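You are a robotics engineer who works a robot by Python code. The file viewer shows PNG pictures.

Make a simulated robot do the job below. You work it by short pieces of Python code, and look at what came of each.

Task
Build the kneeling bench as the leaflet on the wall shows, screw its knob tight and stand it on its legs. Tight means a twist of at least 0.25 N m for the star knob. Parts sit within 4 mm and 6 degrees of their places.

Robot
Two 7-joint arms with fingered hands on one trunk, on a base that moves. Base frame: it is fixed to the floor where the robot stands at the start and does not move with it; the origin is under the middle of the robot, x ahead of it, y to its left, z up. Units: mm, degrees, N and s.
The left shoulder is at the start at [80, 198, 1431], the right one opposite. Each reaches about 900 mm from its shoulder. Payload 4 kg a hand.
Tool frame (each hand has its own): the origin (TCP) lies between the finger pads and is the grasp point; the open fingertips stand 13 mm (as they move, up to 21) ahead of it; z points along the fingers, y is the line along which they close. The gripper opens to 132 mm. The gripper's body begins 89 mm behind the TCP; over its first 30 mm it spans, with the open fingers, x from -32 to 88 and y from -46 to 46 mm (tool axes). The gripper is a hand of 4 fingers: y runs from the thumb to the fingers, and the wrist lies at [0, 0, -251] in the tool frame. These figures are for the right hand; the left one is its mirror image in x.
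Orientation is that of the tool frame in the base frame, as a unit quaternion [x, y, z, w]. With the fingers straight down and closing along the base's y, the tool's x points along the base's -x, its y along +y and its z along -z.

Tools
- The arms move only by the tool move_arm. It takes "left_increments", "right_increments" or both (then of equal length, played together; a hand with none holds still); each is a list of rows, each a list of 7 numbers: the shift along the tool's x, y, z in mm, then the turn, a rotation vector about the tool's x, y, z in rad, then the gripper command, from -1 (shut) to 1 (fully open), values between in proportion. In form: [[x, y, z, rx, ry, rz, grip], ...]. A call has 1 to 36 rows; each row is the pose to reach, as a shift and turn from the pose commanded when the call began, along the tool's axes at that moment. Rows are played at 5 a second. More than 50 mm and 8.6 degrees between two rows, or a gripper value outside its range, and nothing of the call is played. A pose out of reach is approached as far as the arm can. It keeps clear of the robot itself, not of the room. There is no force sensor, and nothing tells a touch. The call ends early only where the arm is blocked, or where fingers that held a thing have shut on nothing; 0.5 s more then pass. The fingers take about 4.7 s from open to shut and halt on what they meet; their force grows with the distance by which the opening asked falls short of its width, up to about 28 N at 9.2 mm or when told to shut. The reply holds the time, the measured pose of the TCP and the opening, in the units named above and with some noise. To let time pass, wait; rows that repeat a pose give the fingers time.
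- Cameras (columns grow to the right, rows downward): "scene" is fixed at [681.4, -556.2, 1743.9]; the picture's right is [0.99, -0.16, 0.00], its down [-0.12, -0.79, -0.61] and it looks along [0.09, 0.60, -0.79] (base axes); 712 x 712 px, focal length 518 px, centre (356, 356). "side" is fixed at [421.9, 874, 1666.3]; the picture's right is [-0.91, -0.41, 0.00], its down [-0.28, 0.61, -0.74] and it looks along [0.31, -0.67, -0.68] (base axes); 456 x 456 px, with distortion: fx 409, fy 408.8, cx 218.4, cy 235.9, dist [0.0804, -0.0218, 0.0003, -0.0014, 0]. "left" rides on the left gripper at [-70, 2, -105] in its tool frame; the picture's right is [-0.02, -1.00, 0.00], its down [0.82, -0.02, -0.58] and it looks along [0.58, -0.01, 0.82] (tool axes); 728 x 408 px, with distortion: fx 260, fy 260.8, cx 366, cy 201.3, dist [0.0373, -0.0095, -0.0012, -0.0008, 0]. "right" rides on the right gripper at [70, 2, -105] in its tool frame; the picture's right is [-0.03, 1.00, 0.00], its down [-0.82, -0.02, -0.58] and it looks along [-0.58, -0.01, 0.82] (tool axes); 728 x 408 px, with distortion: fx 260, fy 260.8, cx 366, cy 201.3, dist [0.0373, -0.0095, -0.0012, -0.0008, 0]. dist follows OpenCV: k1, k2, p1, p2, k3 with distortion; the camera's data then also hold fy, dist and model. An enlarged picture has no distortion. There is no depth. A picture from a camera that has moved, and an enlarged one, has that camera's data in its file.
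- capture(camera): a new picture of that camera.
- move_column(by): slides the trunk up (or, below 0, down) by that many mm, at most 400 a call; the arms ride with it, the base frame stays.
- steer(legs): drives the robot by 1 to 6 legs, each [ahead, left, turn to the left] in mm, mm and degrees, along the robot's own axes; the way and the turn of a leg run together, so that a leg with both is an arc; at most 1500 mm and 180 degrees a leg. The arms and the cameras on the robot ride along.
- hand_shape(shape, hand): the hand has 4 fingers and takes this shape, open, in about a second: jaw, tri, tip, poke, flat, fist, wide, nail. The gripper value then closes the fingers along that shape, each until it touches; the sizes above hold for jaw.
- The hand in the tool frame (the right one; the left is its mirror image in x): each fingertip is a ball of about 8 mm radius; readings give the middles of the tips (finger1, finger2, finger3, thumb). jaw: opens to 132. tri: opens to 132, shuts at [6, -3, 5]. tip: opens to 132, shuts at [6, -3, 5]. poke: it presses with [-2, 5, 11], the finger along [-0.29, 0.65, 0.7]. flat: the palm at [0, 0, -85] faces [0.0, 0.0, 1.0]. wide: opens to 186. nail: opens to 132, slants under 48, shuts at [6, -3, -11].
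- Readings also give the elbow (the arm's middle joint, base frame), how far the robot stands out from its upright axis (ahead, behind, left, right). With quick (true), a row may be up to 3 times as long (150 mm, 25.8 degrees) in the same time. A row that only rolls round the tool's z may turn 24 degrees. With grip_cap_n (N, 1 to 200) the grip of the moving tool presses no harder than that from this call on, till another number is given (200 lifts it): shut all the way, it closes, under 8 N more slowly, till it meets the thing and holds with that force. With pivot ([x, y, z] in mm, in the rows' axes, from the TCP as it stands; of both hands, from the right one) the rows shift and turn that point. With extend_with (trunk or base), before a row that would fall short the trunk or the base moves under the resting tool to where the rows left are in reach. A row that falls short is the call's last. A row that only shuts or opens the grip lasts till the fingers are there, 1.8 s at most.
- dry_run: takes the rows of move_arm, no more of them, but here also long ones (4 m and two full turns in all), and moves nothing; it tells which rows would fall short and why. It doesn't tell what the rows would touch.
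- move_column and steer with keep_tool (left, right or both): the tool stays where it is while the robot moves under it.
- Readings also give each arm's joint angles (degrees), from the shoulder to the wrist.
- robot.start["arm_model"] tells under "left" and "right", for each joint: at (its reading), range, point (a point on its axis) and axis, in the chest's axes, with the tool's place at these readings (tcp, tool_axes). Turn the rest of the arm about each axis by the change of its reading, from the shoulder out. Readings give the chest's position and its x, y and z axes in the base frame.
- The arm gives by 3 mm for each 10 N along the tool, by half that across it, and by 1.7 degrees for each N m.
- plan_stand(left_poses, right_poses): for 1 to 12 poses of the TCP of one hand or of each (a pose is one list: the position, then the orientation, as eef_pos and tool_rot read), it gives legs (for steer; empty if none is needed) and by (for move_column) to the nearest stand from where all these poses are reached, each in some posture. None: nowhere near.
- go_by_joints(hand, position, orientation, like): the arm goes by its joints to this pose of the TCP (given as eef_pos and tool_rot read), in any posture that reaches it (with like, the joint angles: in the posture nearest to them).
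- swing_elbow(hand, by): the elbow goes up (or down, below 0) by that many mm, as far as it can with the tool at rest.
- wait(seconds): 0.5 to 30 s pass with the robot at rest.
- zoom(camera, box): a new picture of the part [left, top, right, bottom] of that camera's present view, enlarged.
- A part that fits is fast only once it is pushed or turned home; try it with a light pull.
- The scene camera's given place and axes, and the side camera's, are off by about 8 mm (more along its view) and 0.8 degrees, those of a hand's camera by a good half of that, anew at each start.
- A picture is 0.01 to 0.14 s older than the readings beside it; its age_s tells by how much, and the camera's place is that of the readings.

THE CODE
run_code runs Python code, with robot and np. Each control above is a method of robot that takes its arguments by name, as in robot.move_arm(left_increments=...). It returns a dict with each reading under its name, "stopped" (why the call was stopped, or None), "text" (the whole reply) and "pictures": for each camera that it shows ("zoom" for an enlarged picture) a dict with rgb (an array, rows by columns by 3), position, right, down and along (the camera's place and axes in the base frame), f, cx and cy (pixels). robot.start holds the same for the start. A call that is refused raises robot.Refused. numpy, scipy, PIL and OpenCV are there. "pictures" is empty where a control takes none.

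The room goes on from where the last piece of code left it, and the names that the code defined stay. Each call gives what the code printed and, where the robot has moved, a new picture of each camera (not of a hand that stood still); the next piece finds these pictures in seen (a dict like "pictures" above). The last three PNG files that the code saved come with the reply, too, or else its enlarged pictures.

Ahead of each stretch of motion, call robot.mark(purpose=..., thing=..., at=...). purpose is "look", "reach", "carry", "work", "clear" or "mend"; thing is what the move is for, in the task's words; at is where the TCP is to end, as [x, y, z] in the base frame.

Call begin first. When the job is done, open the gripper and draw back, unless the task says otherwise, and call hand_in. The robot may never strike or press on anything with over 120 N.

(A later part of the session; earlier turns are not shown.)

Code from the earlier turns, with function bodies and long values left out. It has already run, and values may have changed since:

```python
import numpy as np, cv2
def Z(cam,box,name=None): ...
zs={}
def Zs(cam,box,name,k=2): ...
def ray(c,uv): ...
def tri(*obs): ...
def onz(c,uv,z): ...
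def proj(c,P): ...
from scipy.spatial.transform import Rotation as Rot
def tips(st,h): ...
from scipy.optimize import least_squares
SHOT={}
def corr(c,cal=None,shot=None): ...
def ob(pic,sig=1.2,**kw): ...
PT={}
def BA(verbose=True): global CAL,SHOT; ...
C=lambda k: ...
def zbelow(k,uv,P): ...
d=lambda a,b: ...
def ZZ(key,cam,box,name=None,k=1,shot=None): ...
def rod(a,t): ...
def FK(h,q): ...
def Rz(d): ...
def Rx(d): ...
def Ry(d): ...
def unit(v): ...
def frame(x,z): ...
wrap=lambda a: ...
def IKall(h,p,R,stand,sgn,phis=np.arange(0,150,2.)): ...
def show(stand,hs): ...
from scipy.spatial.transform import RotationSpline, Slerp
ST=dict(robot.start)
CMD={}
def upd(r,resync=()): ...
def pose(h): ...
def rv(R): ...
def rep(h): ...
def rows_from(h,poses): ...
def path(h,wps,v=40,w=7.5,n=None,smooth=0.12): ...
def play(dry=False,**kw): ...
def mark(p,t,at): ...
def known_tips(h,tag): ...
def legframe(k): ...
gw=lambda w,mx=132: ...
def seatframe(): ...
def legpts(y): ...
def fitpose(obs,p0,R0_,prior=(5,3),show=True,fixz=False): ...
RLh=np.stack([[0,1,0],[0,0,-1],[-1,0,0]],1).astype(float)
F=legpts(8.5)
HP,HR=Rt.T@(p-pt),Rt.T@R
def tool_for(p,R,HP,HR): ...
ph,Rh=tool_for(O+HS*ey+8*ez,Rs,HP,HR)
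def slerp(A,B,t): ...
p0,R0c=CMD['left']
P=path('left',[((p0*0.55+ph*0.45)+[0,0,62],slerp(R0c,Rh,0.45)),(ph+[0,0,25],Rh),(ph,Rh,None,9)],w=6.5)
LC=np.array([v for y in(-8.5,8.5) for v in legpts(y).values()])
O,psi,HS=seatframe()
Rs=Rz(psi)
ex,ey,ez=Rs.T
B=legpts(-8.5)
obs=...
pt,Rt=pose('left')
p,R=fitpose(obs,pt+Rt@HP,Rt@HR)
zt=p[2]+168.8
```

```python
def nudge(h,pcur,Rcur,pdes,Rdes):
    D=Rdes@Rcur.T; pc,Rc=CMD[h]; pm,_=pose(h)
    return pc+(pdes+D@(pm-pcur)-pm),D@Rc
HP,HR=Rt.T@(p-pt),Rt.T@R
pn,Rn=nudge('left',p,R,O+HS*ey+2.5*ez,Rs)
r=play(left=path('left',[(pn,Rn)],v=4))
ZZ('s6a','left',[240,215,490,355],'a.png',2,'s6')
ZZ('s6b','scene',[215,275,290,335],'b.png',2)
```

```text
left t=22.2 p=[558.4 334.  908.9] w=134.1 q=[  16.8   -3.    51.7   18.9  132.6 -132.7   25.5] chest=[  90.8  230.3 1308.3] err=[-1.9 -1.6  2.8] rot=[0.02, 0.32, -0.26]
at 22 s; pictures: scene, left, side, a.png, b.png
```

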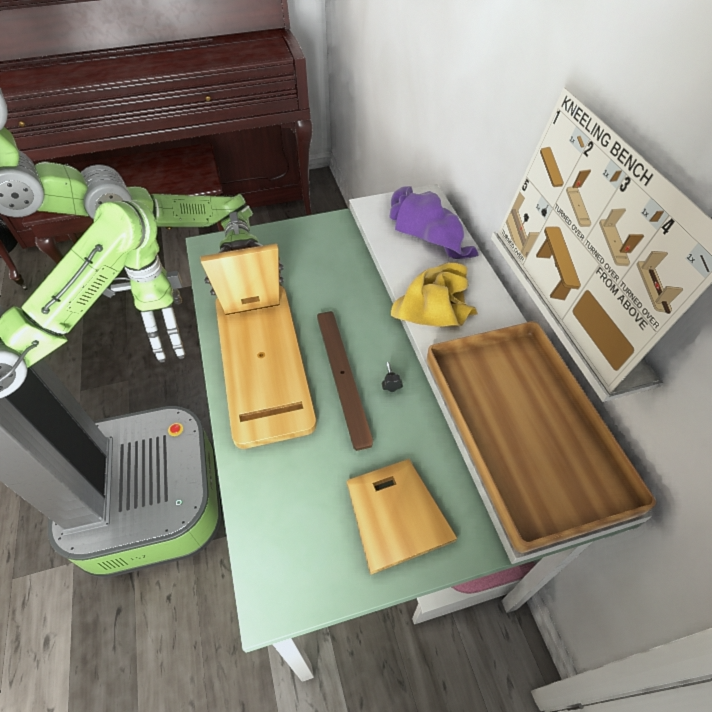

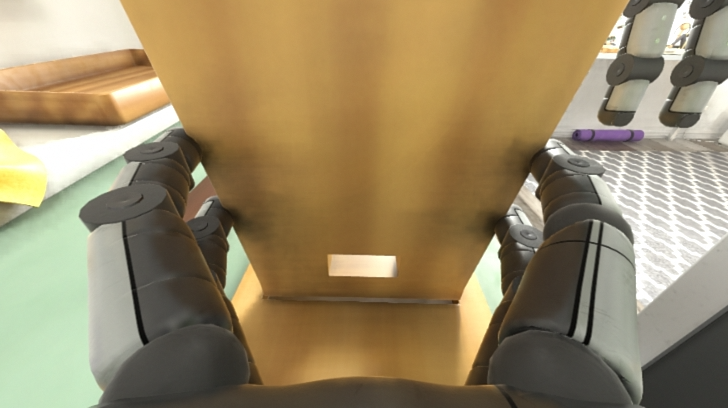

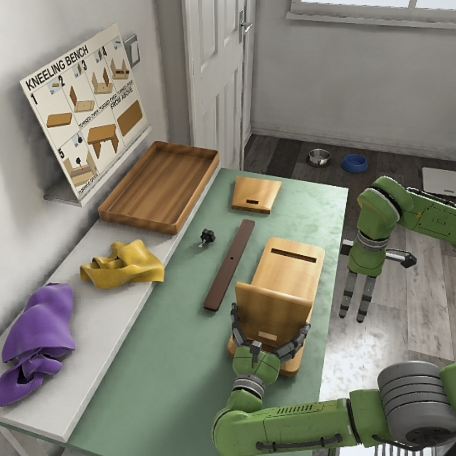

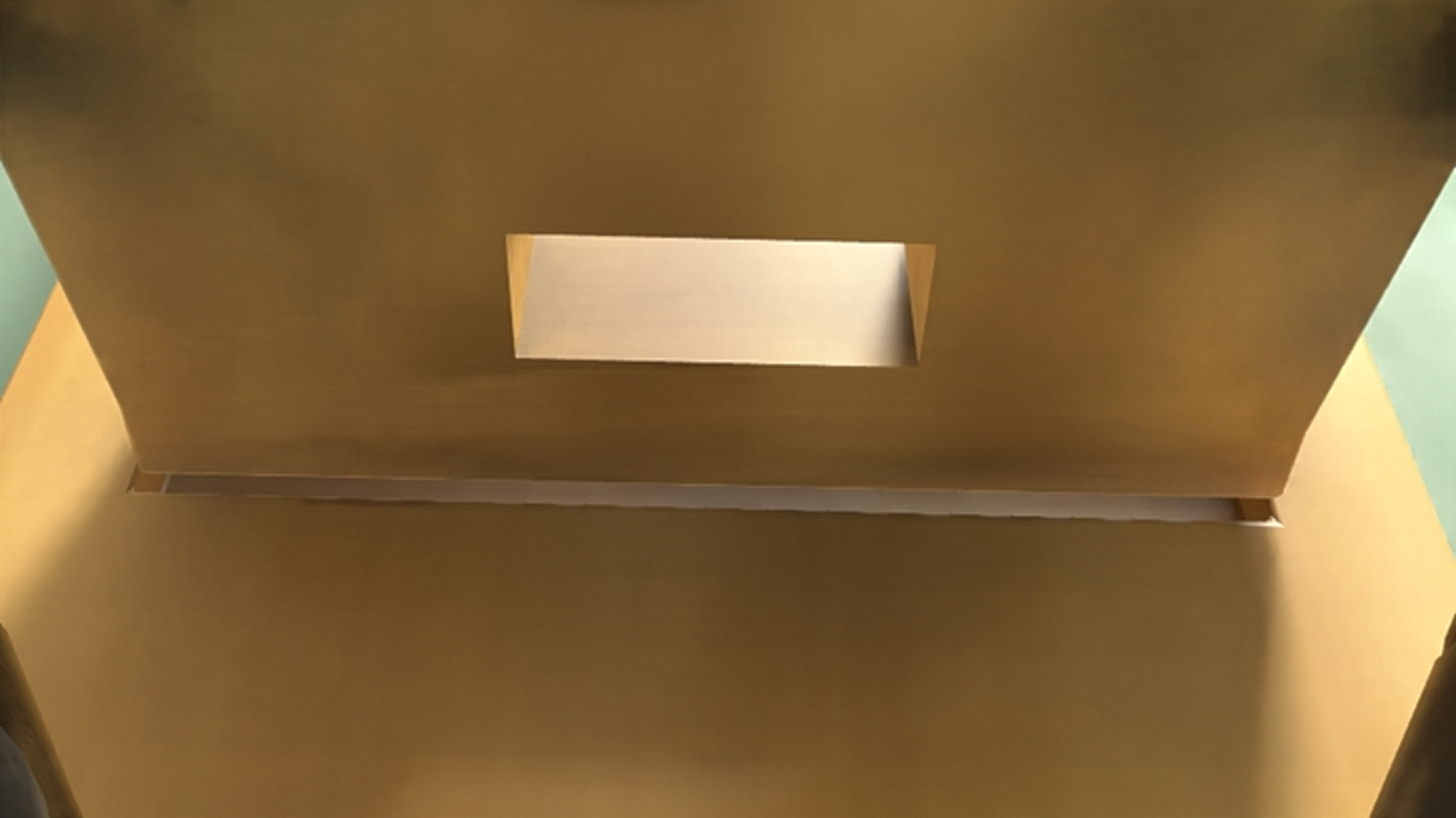

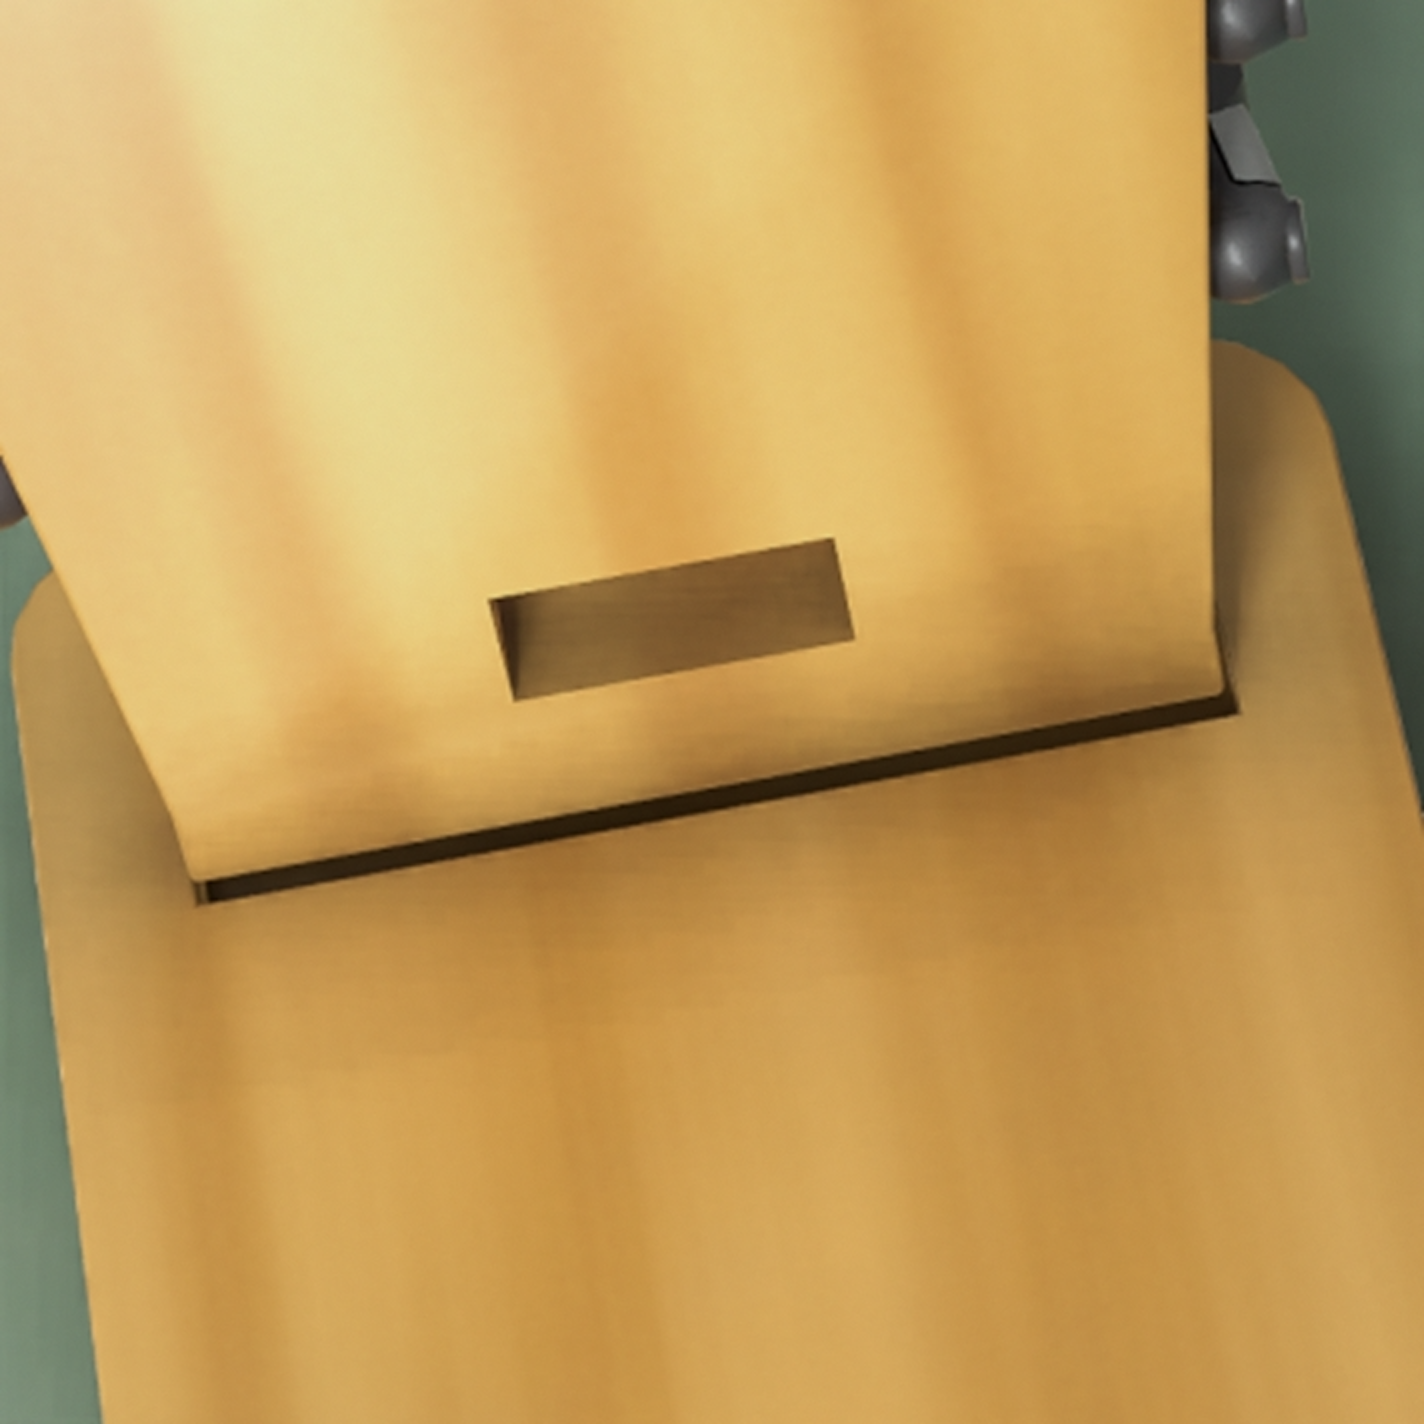

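```python
def relfit(items,dy0=0):
    # items: (pic, leg uv, slot uv, legX, slotX)
    def f(x):
        r=[]
        for k,a,b,LX,SX in items:
            c=C(k); Pl=O+Rs@(np.array([0,dy0,0])+x[:3]+Rot.from_rotvec(np.radians([0,x[3],x[4]])).apply(LX)); Ps=O+Rs@(np.array([0,dy0,0])+SX)
            r+=list((proj(c,Pl)-proj(c,Ps))[0]-(np.array(a)-b))
        return r
    s=least_squares(f,np.zeros(5)); print('dx dy dz ry rz',np.round(s.x,2).tolist(),s.fun); return s.x
x=relfit([('s6a',(139,471),(126,491),[64.5,8.6,0],[65.4,9.6,0]),('s6a',(1283,497),(1285,527),[-64.5,8.6,0],[-65.4,9.6,0]),
 ('s6b',(190,884),(196,906),[-64.5,-8.6,0],[-65.4,-9.6,0]),('s6b',(1225,692),(1240,713),[64.5,-8.6,0],[65.4,-9.6,0])],HS)
```

```text
dx dy dz ry rz [-0.62, -0.14, 3.1, 0.28, 0.37] [-1.7 -0.3  3.2 -0.2  2.7  0.6 -0.8  1. ]
at 22 s; pictures: none, as the robot has not moved
```

```python
pc,Rc=CMD['left']; D=Rs@Rot.from_rotvec(np.radians([0,-0.2,-0.3])).as_matrix()@Rs.T
p1=pc+Rs@[0.5-0.3,0.1,-1.5]
r=play(left=path('left',[(p1,D@Rc,None,1.5),(p1-14*ez,None)],v=2.5)); print(ST['left_fingertips'])
ZZ('s7a','left',[240,215,490,355],'a.png',2,'s7')
ZZ('s7b','scene',[195,225,305,335],'b.png',2)
```

```text
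left t=24.2 p=[559.9 334.5 895.9] w=132.1 q=[  16.7    0.5   47.2   17.5  131.9 -132.2   22.6] chest=[  88.4  229.9 1310.9] err=[-0.6 -1.2  5.3] rot=[-0.26, 0.11, 0.33]
[[-17.5, 79.9, 1.6], [17.9, 76.0, 4.4], [17.4, -75.9, 3.4], [-19.1, -79.7, 2.0]]
at 24 s; pictures: scene, left, side, a.png, b.png
```

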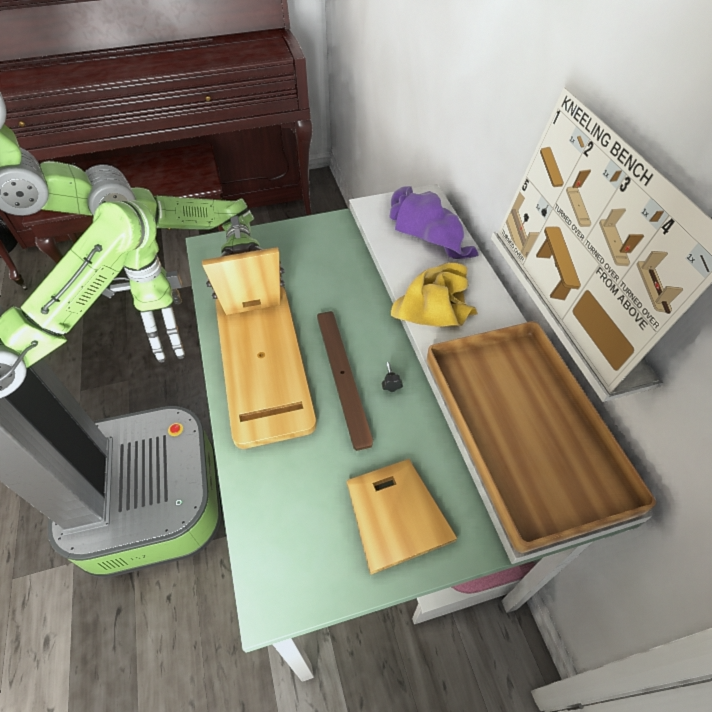

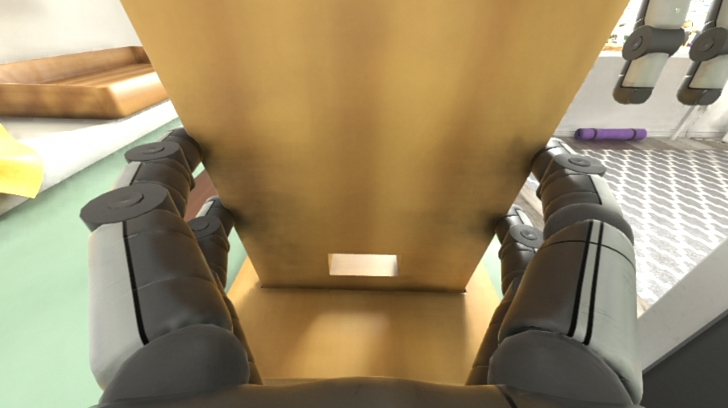

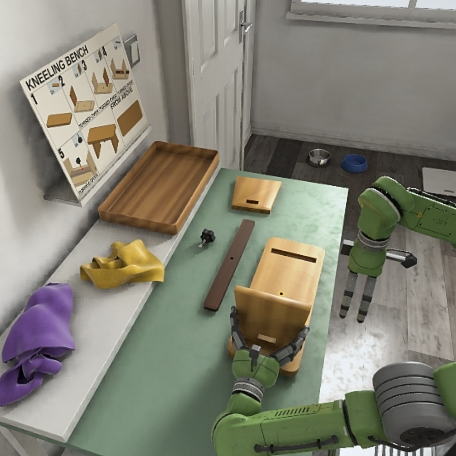

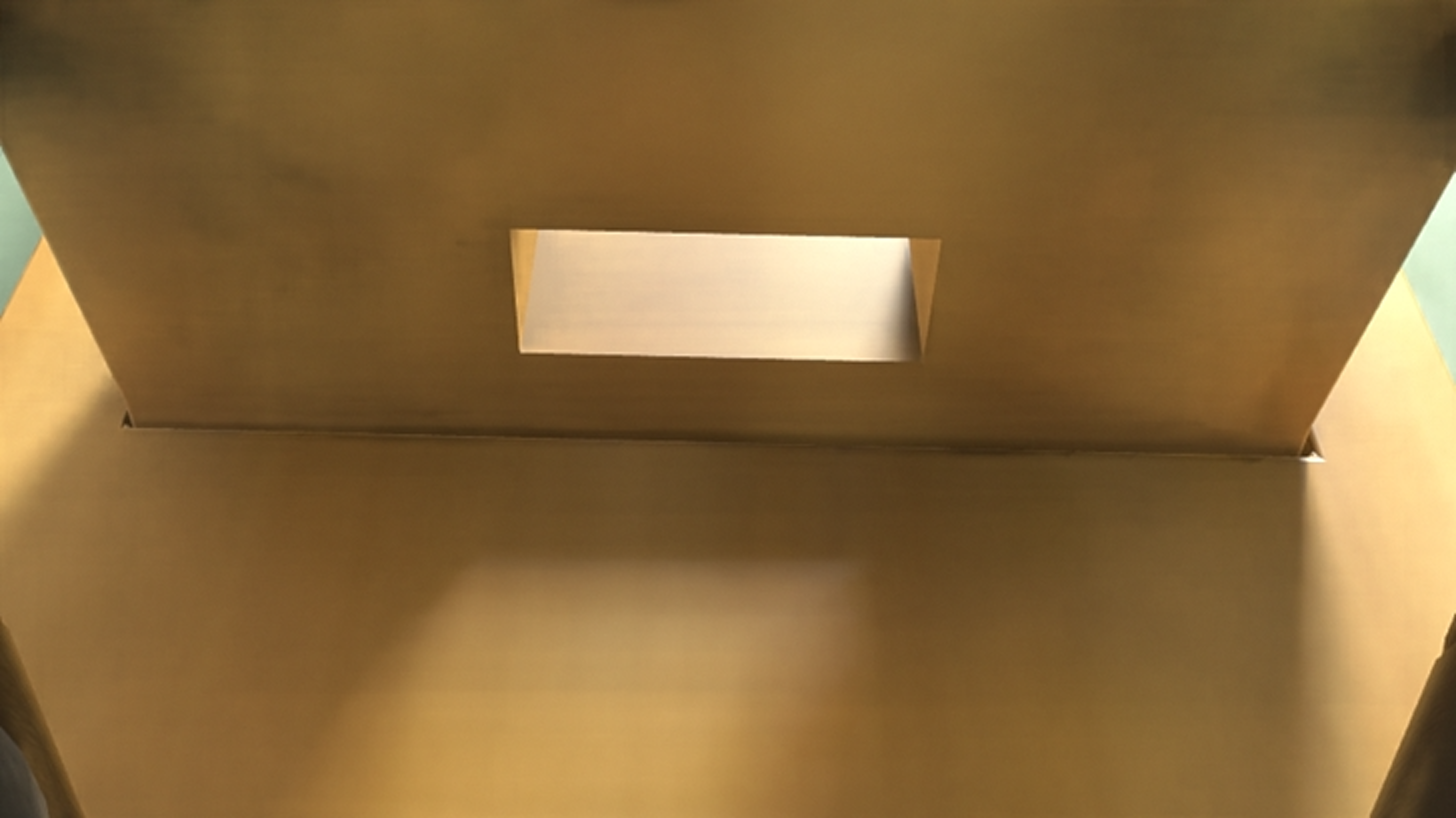

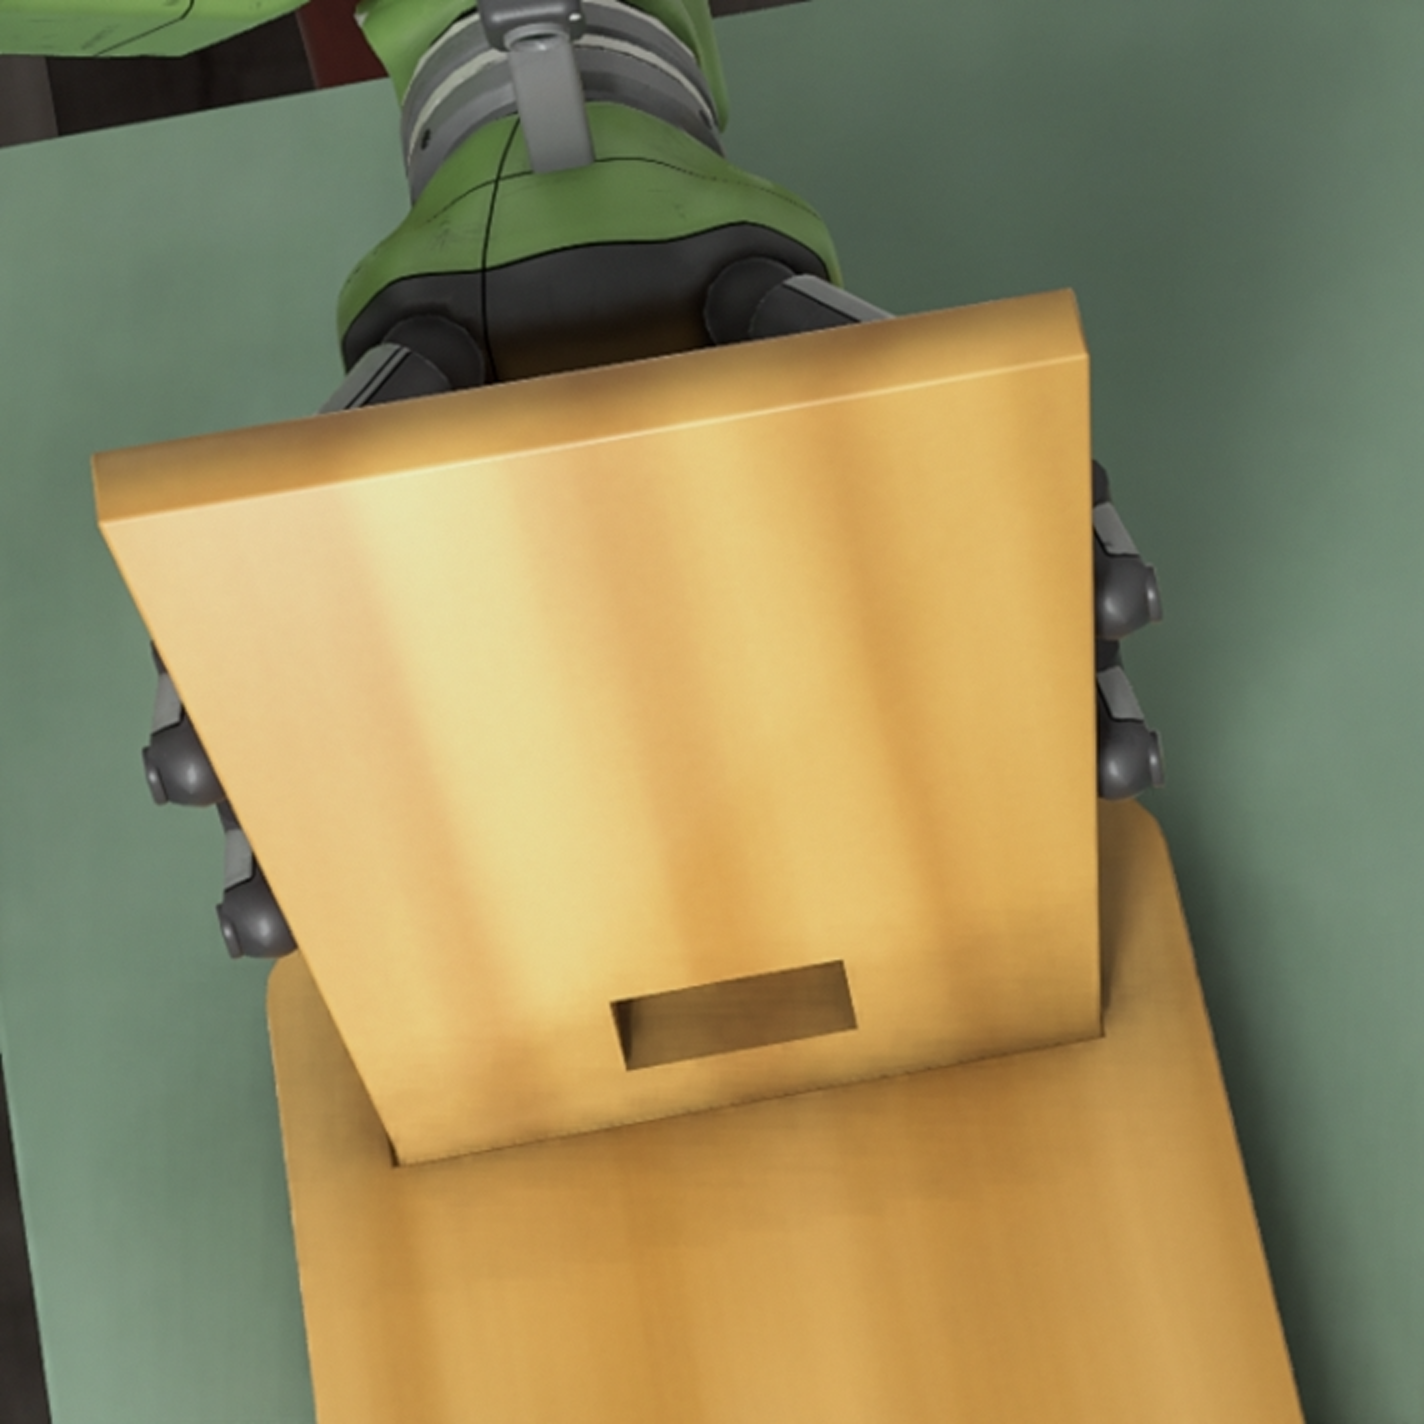

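```python
obs=[('s7a',F['lp'],(520,352.5),1.5),('s7a',F['lm'],(922,361.5),1.5),('s7a',F['up'],(510.5,228.5),1.5),('s7a',F['um'],(941,239),1.5),
('s7b',B['lm'],(626,1071),1.5),('s7b',B['lp'],(858,1028.5),1.5),('s7b',B['um'],(609,1002),1.5),('s7b',B['up'],(843,960),1.5),('s7b',B['wm'],(99,525),2),('s7b',B['wp'],(1089,354),2),('s7b',F['wm'],(91,455),2),('s7b',F['wp'],(1073,287),2)]
pt,Rt=pose('left')
p,R=fitpose(obs,pt+Rt@HP,Rt@HR)
print('leg in slot frame',np.round(Rs.T@(p-(O+HS*ey)),2).tolist(),np.round(rv(Rs.T@R),2).tolist())
print('slot floor',zbelow('sl_si',(189,499),PT['Lbi']),zbelow('sl_si',(1222,795),PT['Lfi']),zbelow('s2a',(1081,690),PT['Lbo']),O)
def onplane(c,uv,p0,n):
    o,d=ray(c,uv); return o+d*((p0-o)@n)/(d@n)
for uv in [(626,1071),(858,1028.5),(609,1002),(843,960),(99,525),(1089,354)]: print(Rs.T@(onplane(C('s7b'),uv,O+(HS-8.8)*ey,ey)-O))
```

```text
res [ 0.7 -0.4  0.1 -1.7 -0.5  1.9 -1.5  0.1  0.6 -0.5 -1.2 -0.4  0.3 -0.  -1.  -0.4  0.2 -0.7 -1.   0.6  0.4  0.2 -1.2  1.4]
leg in slot frame [0.01, -0.54, -8.08] [-0.24, 0.28, 0.2]
slot floor (np.float64(811.7), 0.2) (np.float64(812.5), 0.6) (np.float64(814.0), 0.8) [572.9 178.1 822.8]
[-21.2 141.2  13.3]
[ 21.3 141.2  13.1]
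[-21.  141.2  31.5]
[ 21.4 141.2  31.2]
[-80.9 141.2 161. ]
[ 82.7 141.2 161.2]
at 24 s; pictures: none, as the robot has not moved
```

```python
ZZ('s7c','scene',[270,390,310,430],'a.png',1)
ZZ('s7d','side',[266,238,292,264],'b.png',2)
for k,n in (('s7c','Rbi'),('s7d','Rbo')):
    print(k,[(dz,proj(C(k),PT[n]-[0,0,dz])[0]) for dz in (0,8,10,12)])
```

```text
s7c [(0, array([545.9, 210.2])), (8, array([551.3, 243. ])), (10, array([552.7, 251.1])), (12, array([554. , 259.2]))]
s7d [(0, array([230.8, 359.5])), (8, array([224.2, 419.5])), (10, array([222.5, 434.4])), (12, array([220.9, 449.3]))]
at 24 s; pictures: a.png, b.png
```

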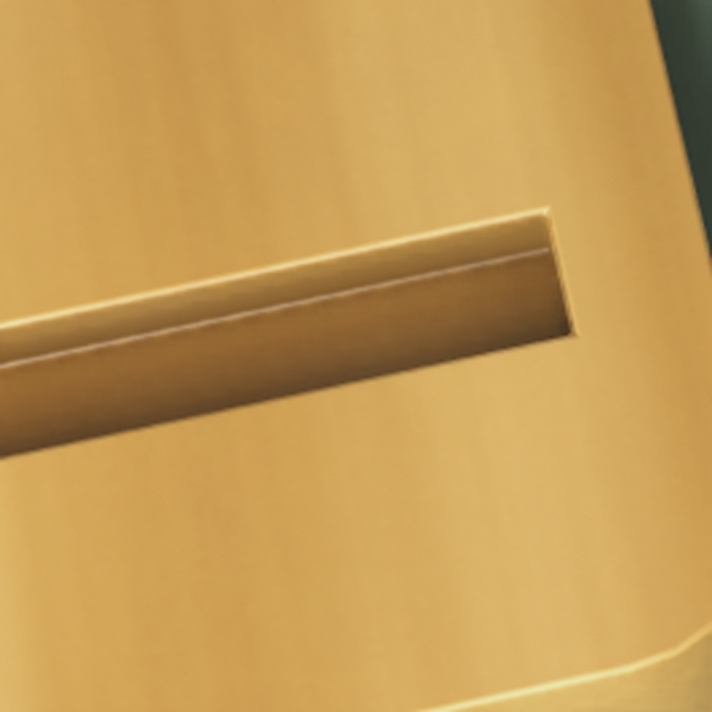

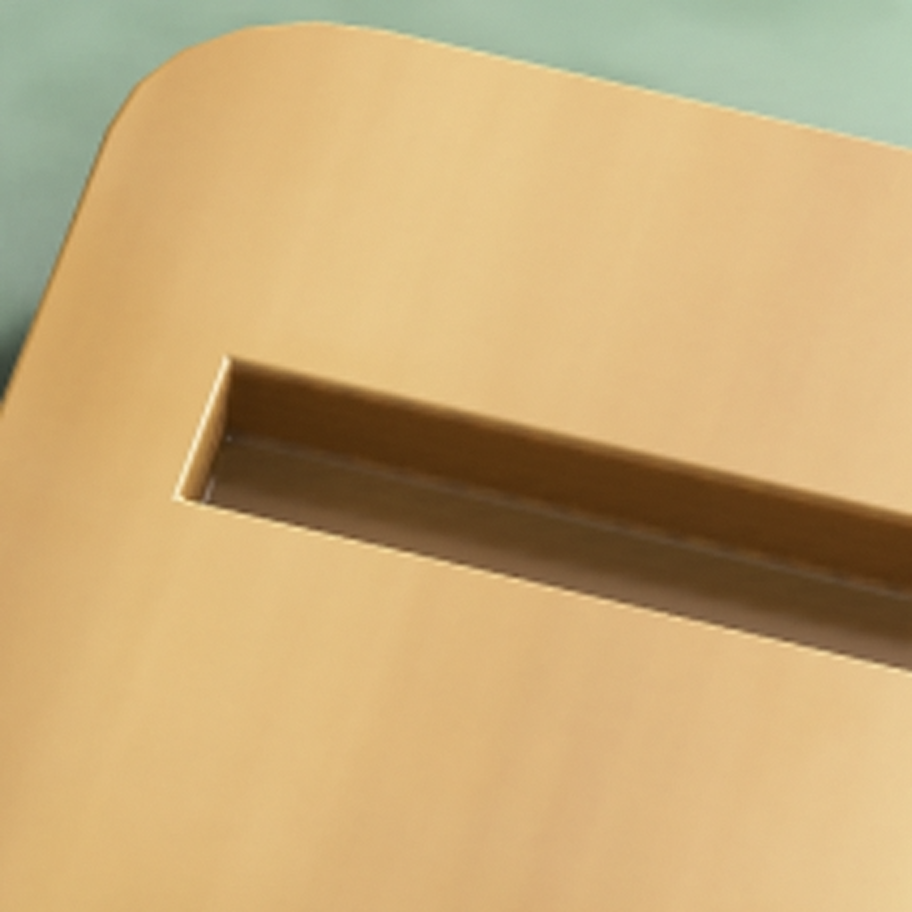

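```python
mark('work','left leg',CMD['left'][0]-4*ez)
r=play(left=path('left',[(CMD['left'][0]-4*ez,None)],v=1.5)); print(ST['left_fingertips'])
ZZ('s8a','left',[240,215,490,355],'a.png',2,'s8')
ZZ('s8b','scene',[195,225,305,335],'b.png',2)
def track(k0,k1,uv,w=25,s=40):
    a=cv2.cvtColor(zs[k0]['rgb'],cv2.COLOR_RGB2GRAY);b=cv2.cvtColor(zs[k1]['rgb'],cv2.COLOR_RGB2GRAY);u,v=int(uv[0]),int(uv[1])
    M=cv2.matchTemplate(b[v-w-s:v+w+s+1,u-w-s:u+w+s+1],a[v-w:v+w+1,u-w:u+w+1],cv2.TM_CCOEFF_NORMED); j,i=np.unravel_index(M.argmax(),M.shape)
    sub=lambda l,c,r:0.5*(l-r)/(l-2*c+r)
    try: return np.array([i-s+sub(*M[j,i-1:i+2]),j-s+sub(*M[j-1:j+2,i])])
    except Exception: return np.array([i-s,j-s],float)
for uv in [(626,1071),(843,960),(99,525),(1073,287)]: print(track('s7b','s8b',uv))
```

```text
left t=25.1 p=[560.4 335.8 895.8] w=134.2 q=[  16.8    1.1   46.5   17.3  131.9 -132.2   22.2] chest=[  88.6  228.1 1309.2] err=[-0.1  0.1  9.2] rot=[-0.25, -0.01, -0.02]
[[-17.5, 80.4, 1.5], [17.9, 76.0, 4.4], [18.1, -76.4, 3.2], [-19.1, -79.7, 2.0]]
[ 1.1 -0.2]
[ 0.9 -0.5]
[ 1.  -1.9]
[ 0.4 -1.7]
at 25 s; pictures: scene, left, side, a.png, b.png
```

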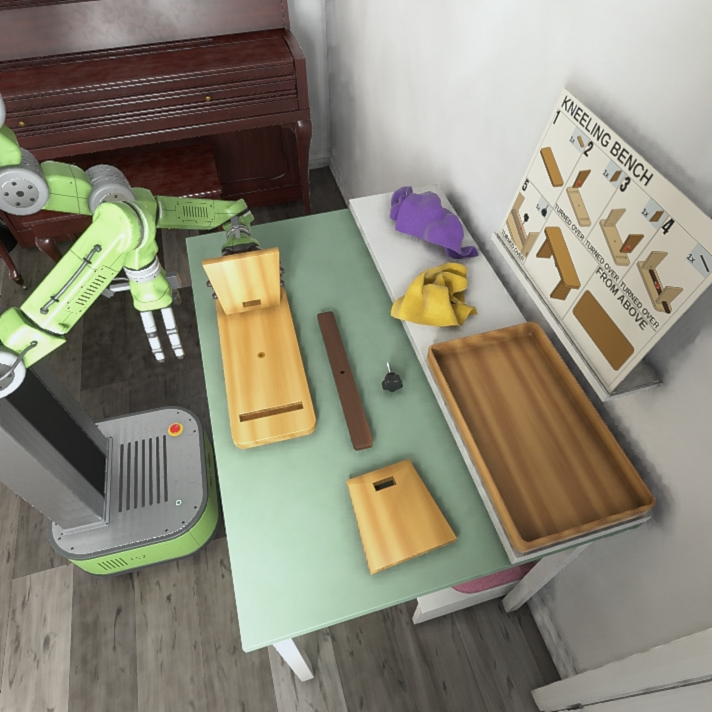

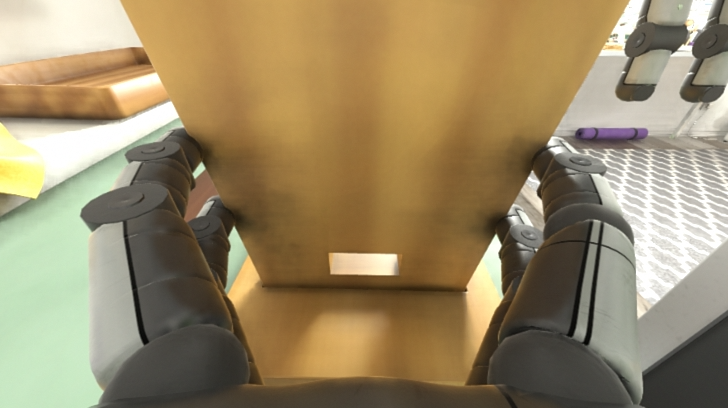

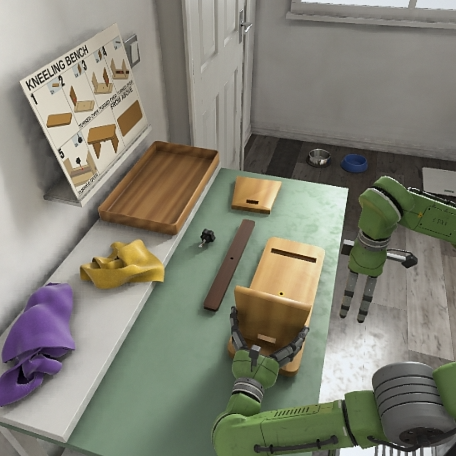

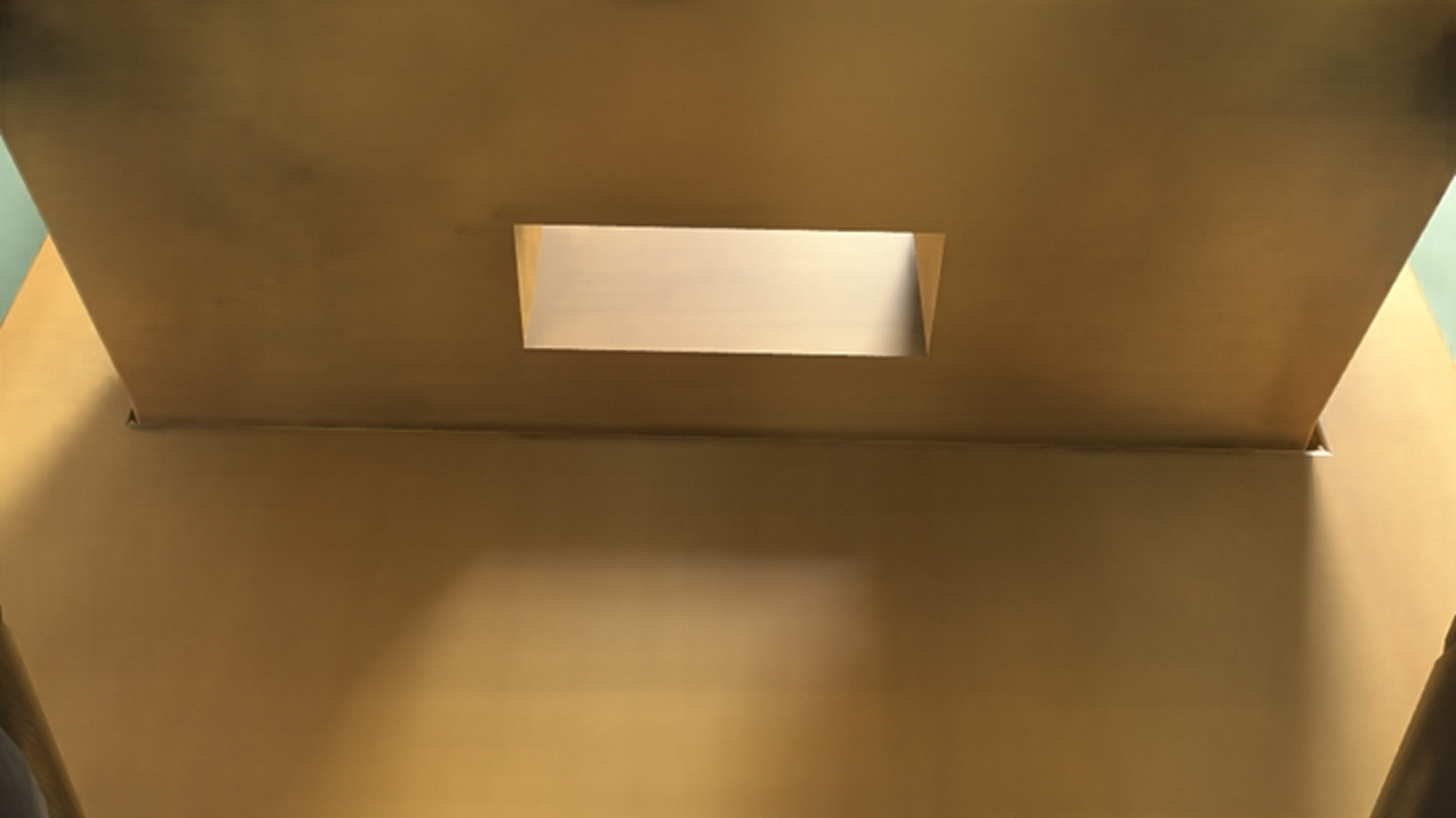

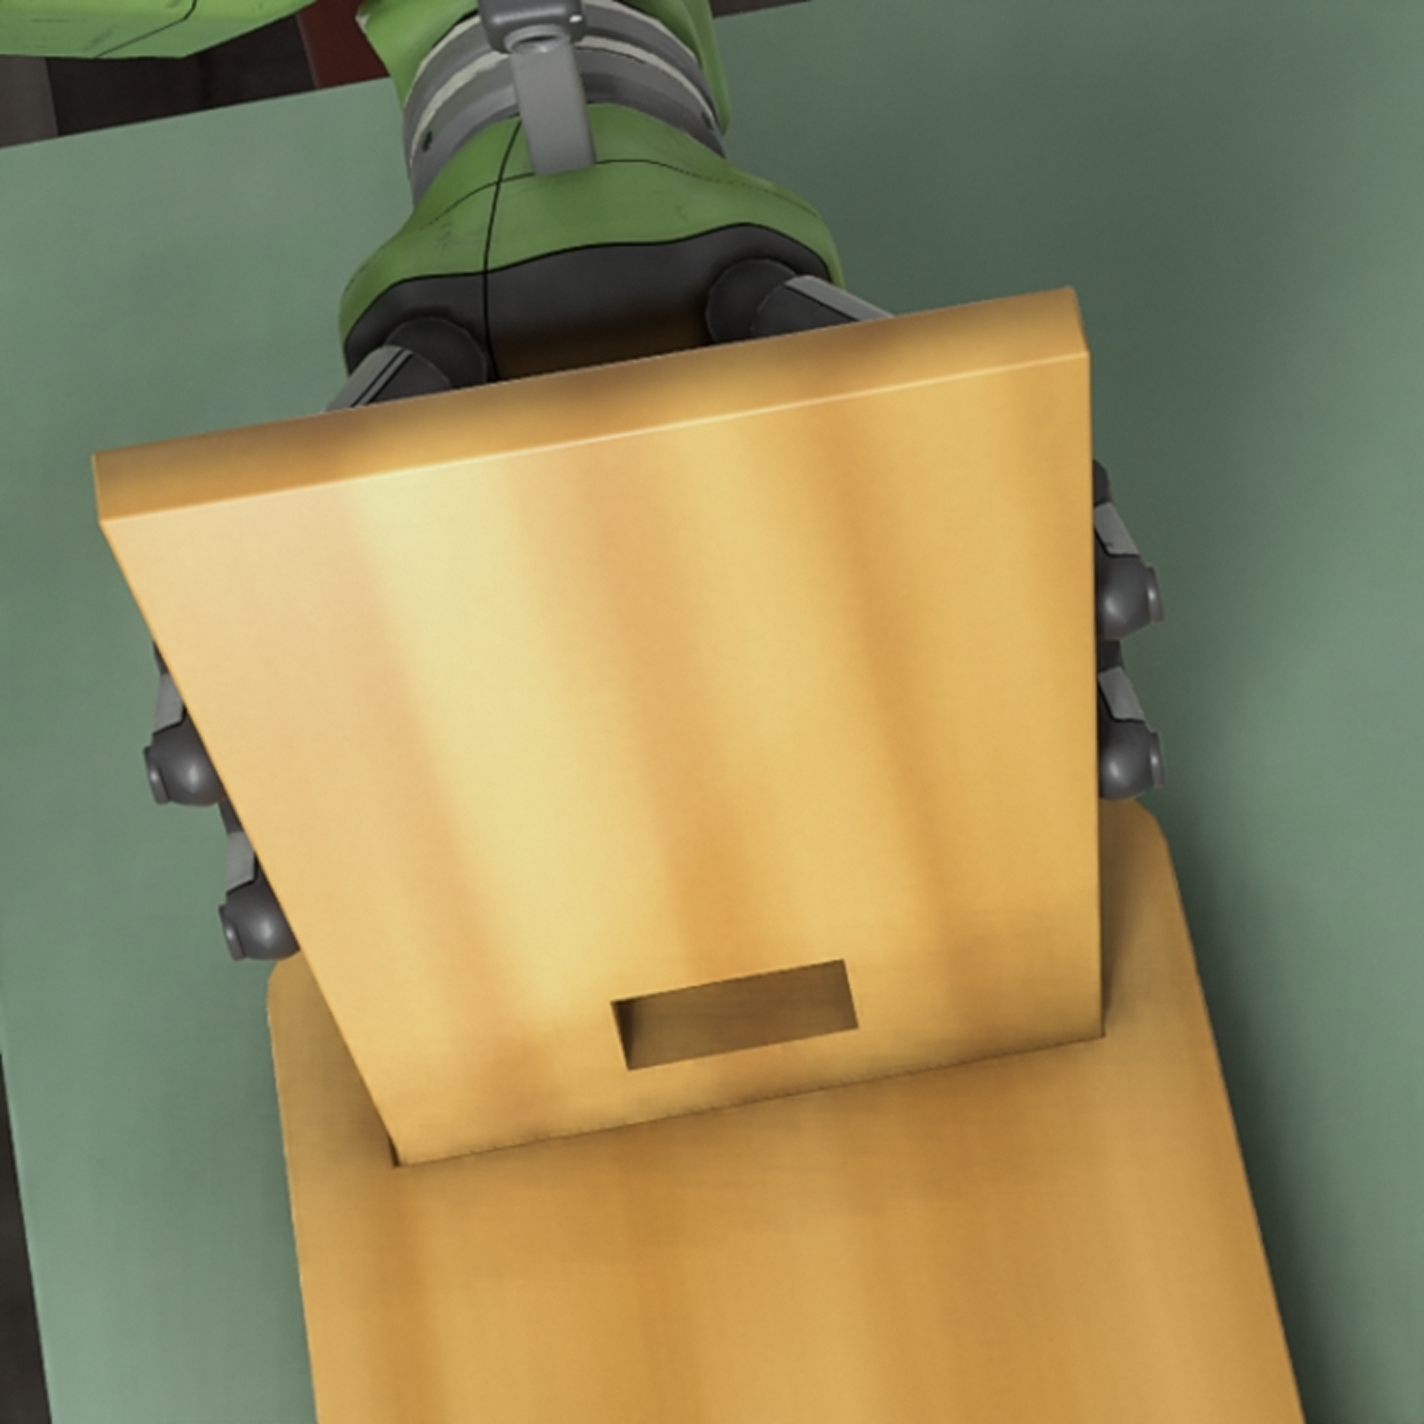

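```python
mark('work','left leg',pose('left')[0]+3*ez)
r=play(left=path('left',[(CMD['left'][0]+9.6*ez+Rs@[0.6,0,0],None)],v=2.5)); print(ST['left_fingertips'])
ZZ('s9a','left',[240,215,490,355],'a.png',2,'s9')
ZZ('s9b','scene',[195,225,305,335],'b.png',2)
for uv in [(626,1071),(843,960),(99,525),(1073,287),(394,1165),(1103,1036),(1155,822)]: print(track('s7b','s9b',uv))
```

```text
left t=26.4 p=[558.3 334.8 898.7] w=134.2 q=[  16.7   -0.4   48.2   18.   131.9 -132.3   23. ] chest=[  90.7  229.2 1309.2] err=[-2.8 -1.   2.5] rot=[0.02, 0.18, 0.15]
[[-17.5, 80.4, 1.5], [17.9, 76.0, 4.4], [18.1, -76.4, 3.2], [-19.1, -79.7, 2.0]]
[ 0.1 -0.8]
[ 0.3 -0.3]
[0.3 1.9]
[1.2 2. ]
[0.7 0.1]
[0.5 0.2]
[1.  0.8]
at 26 s; pictures: scene, left, side, a.png, b.png
```

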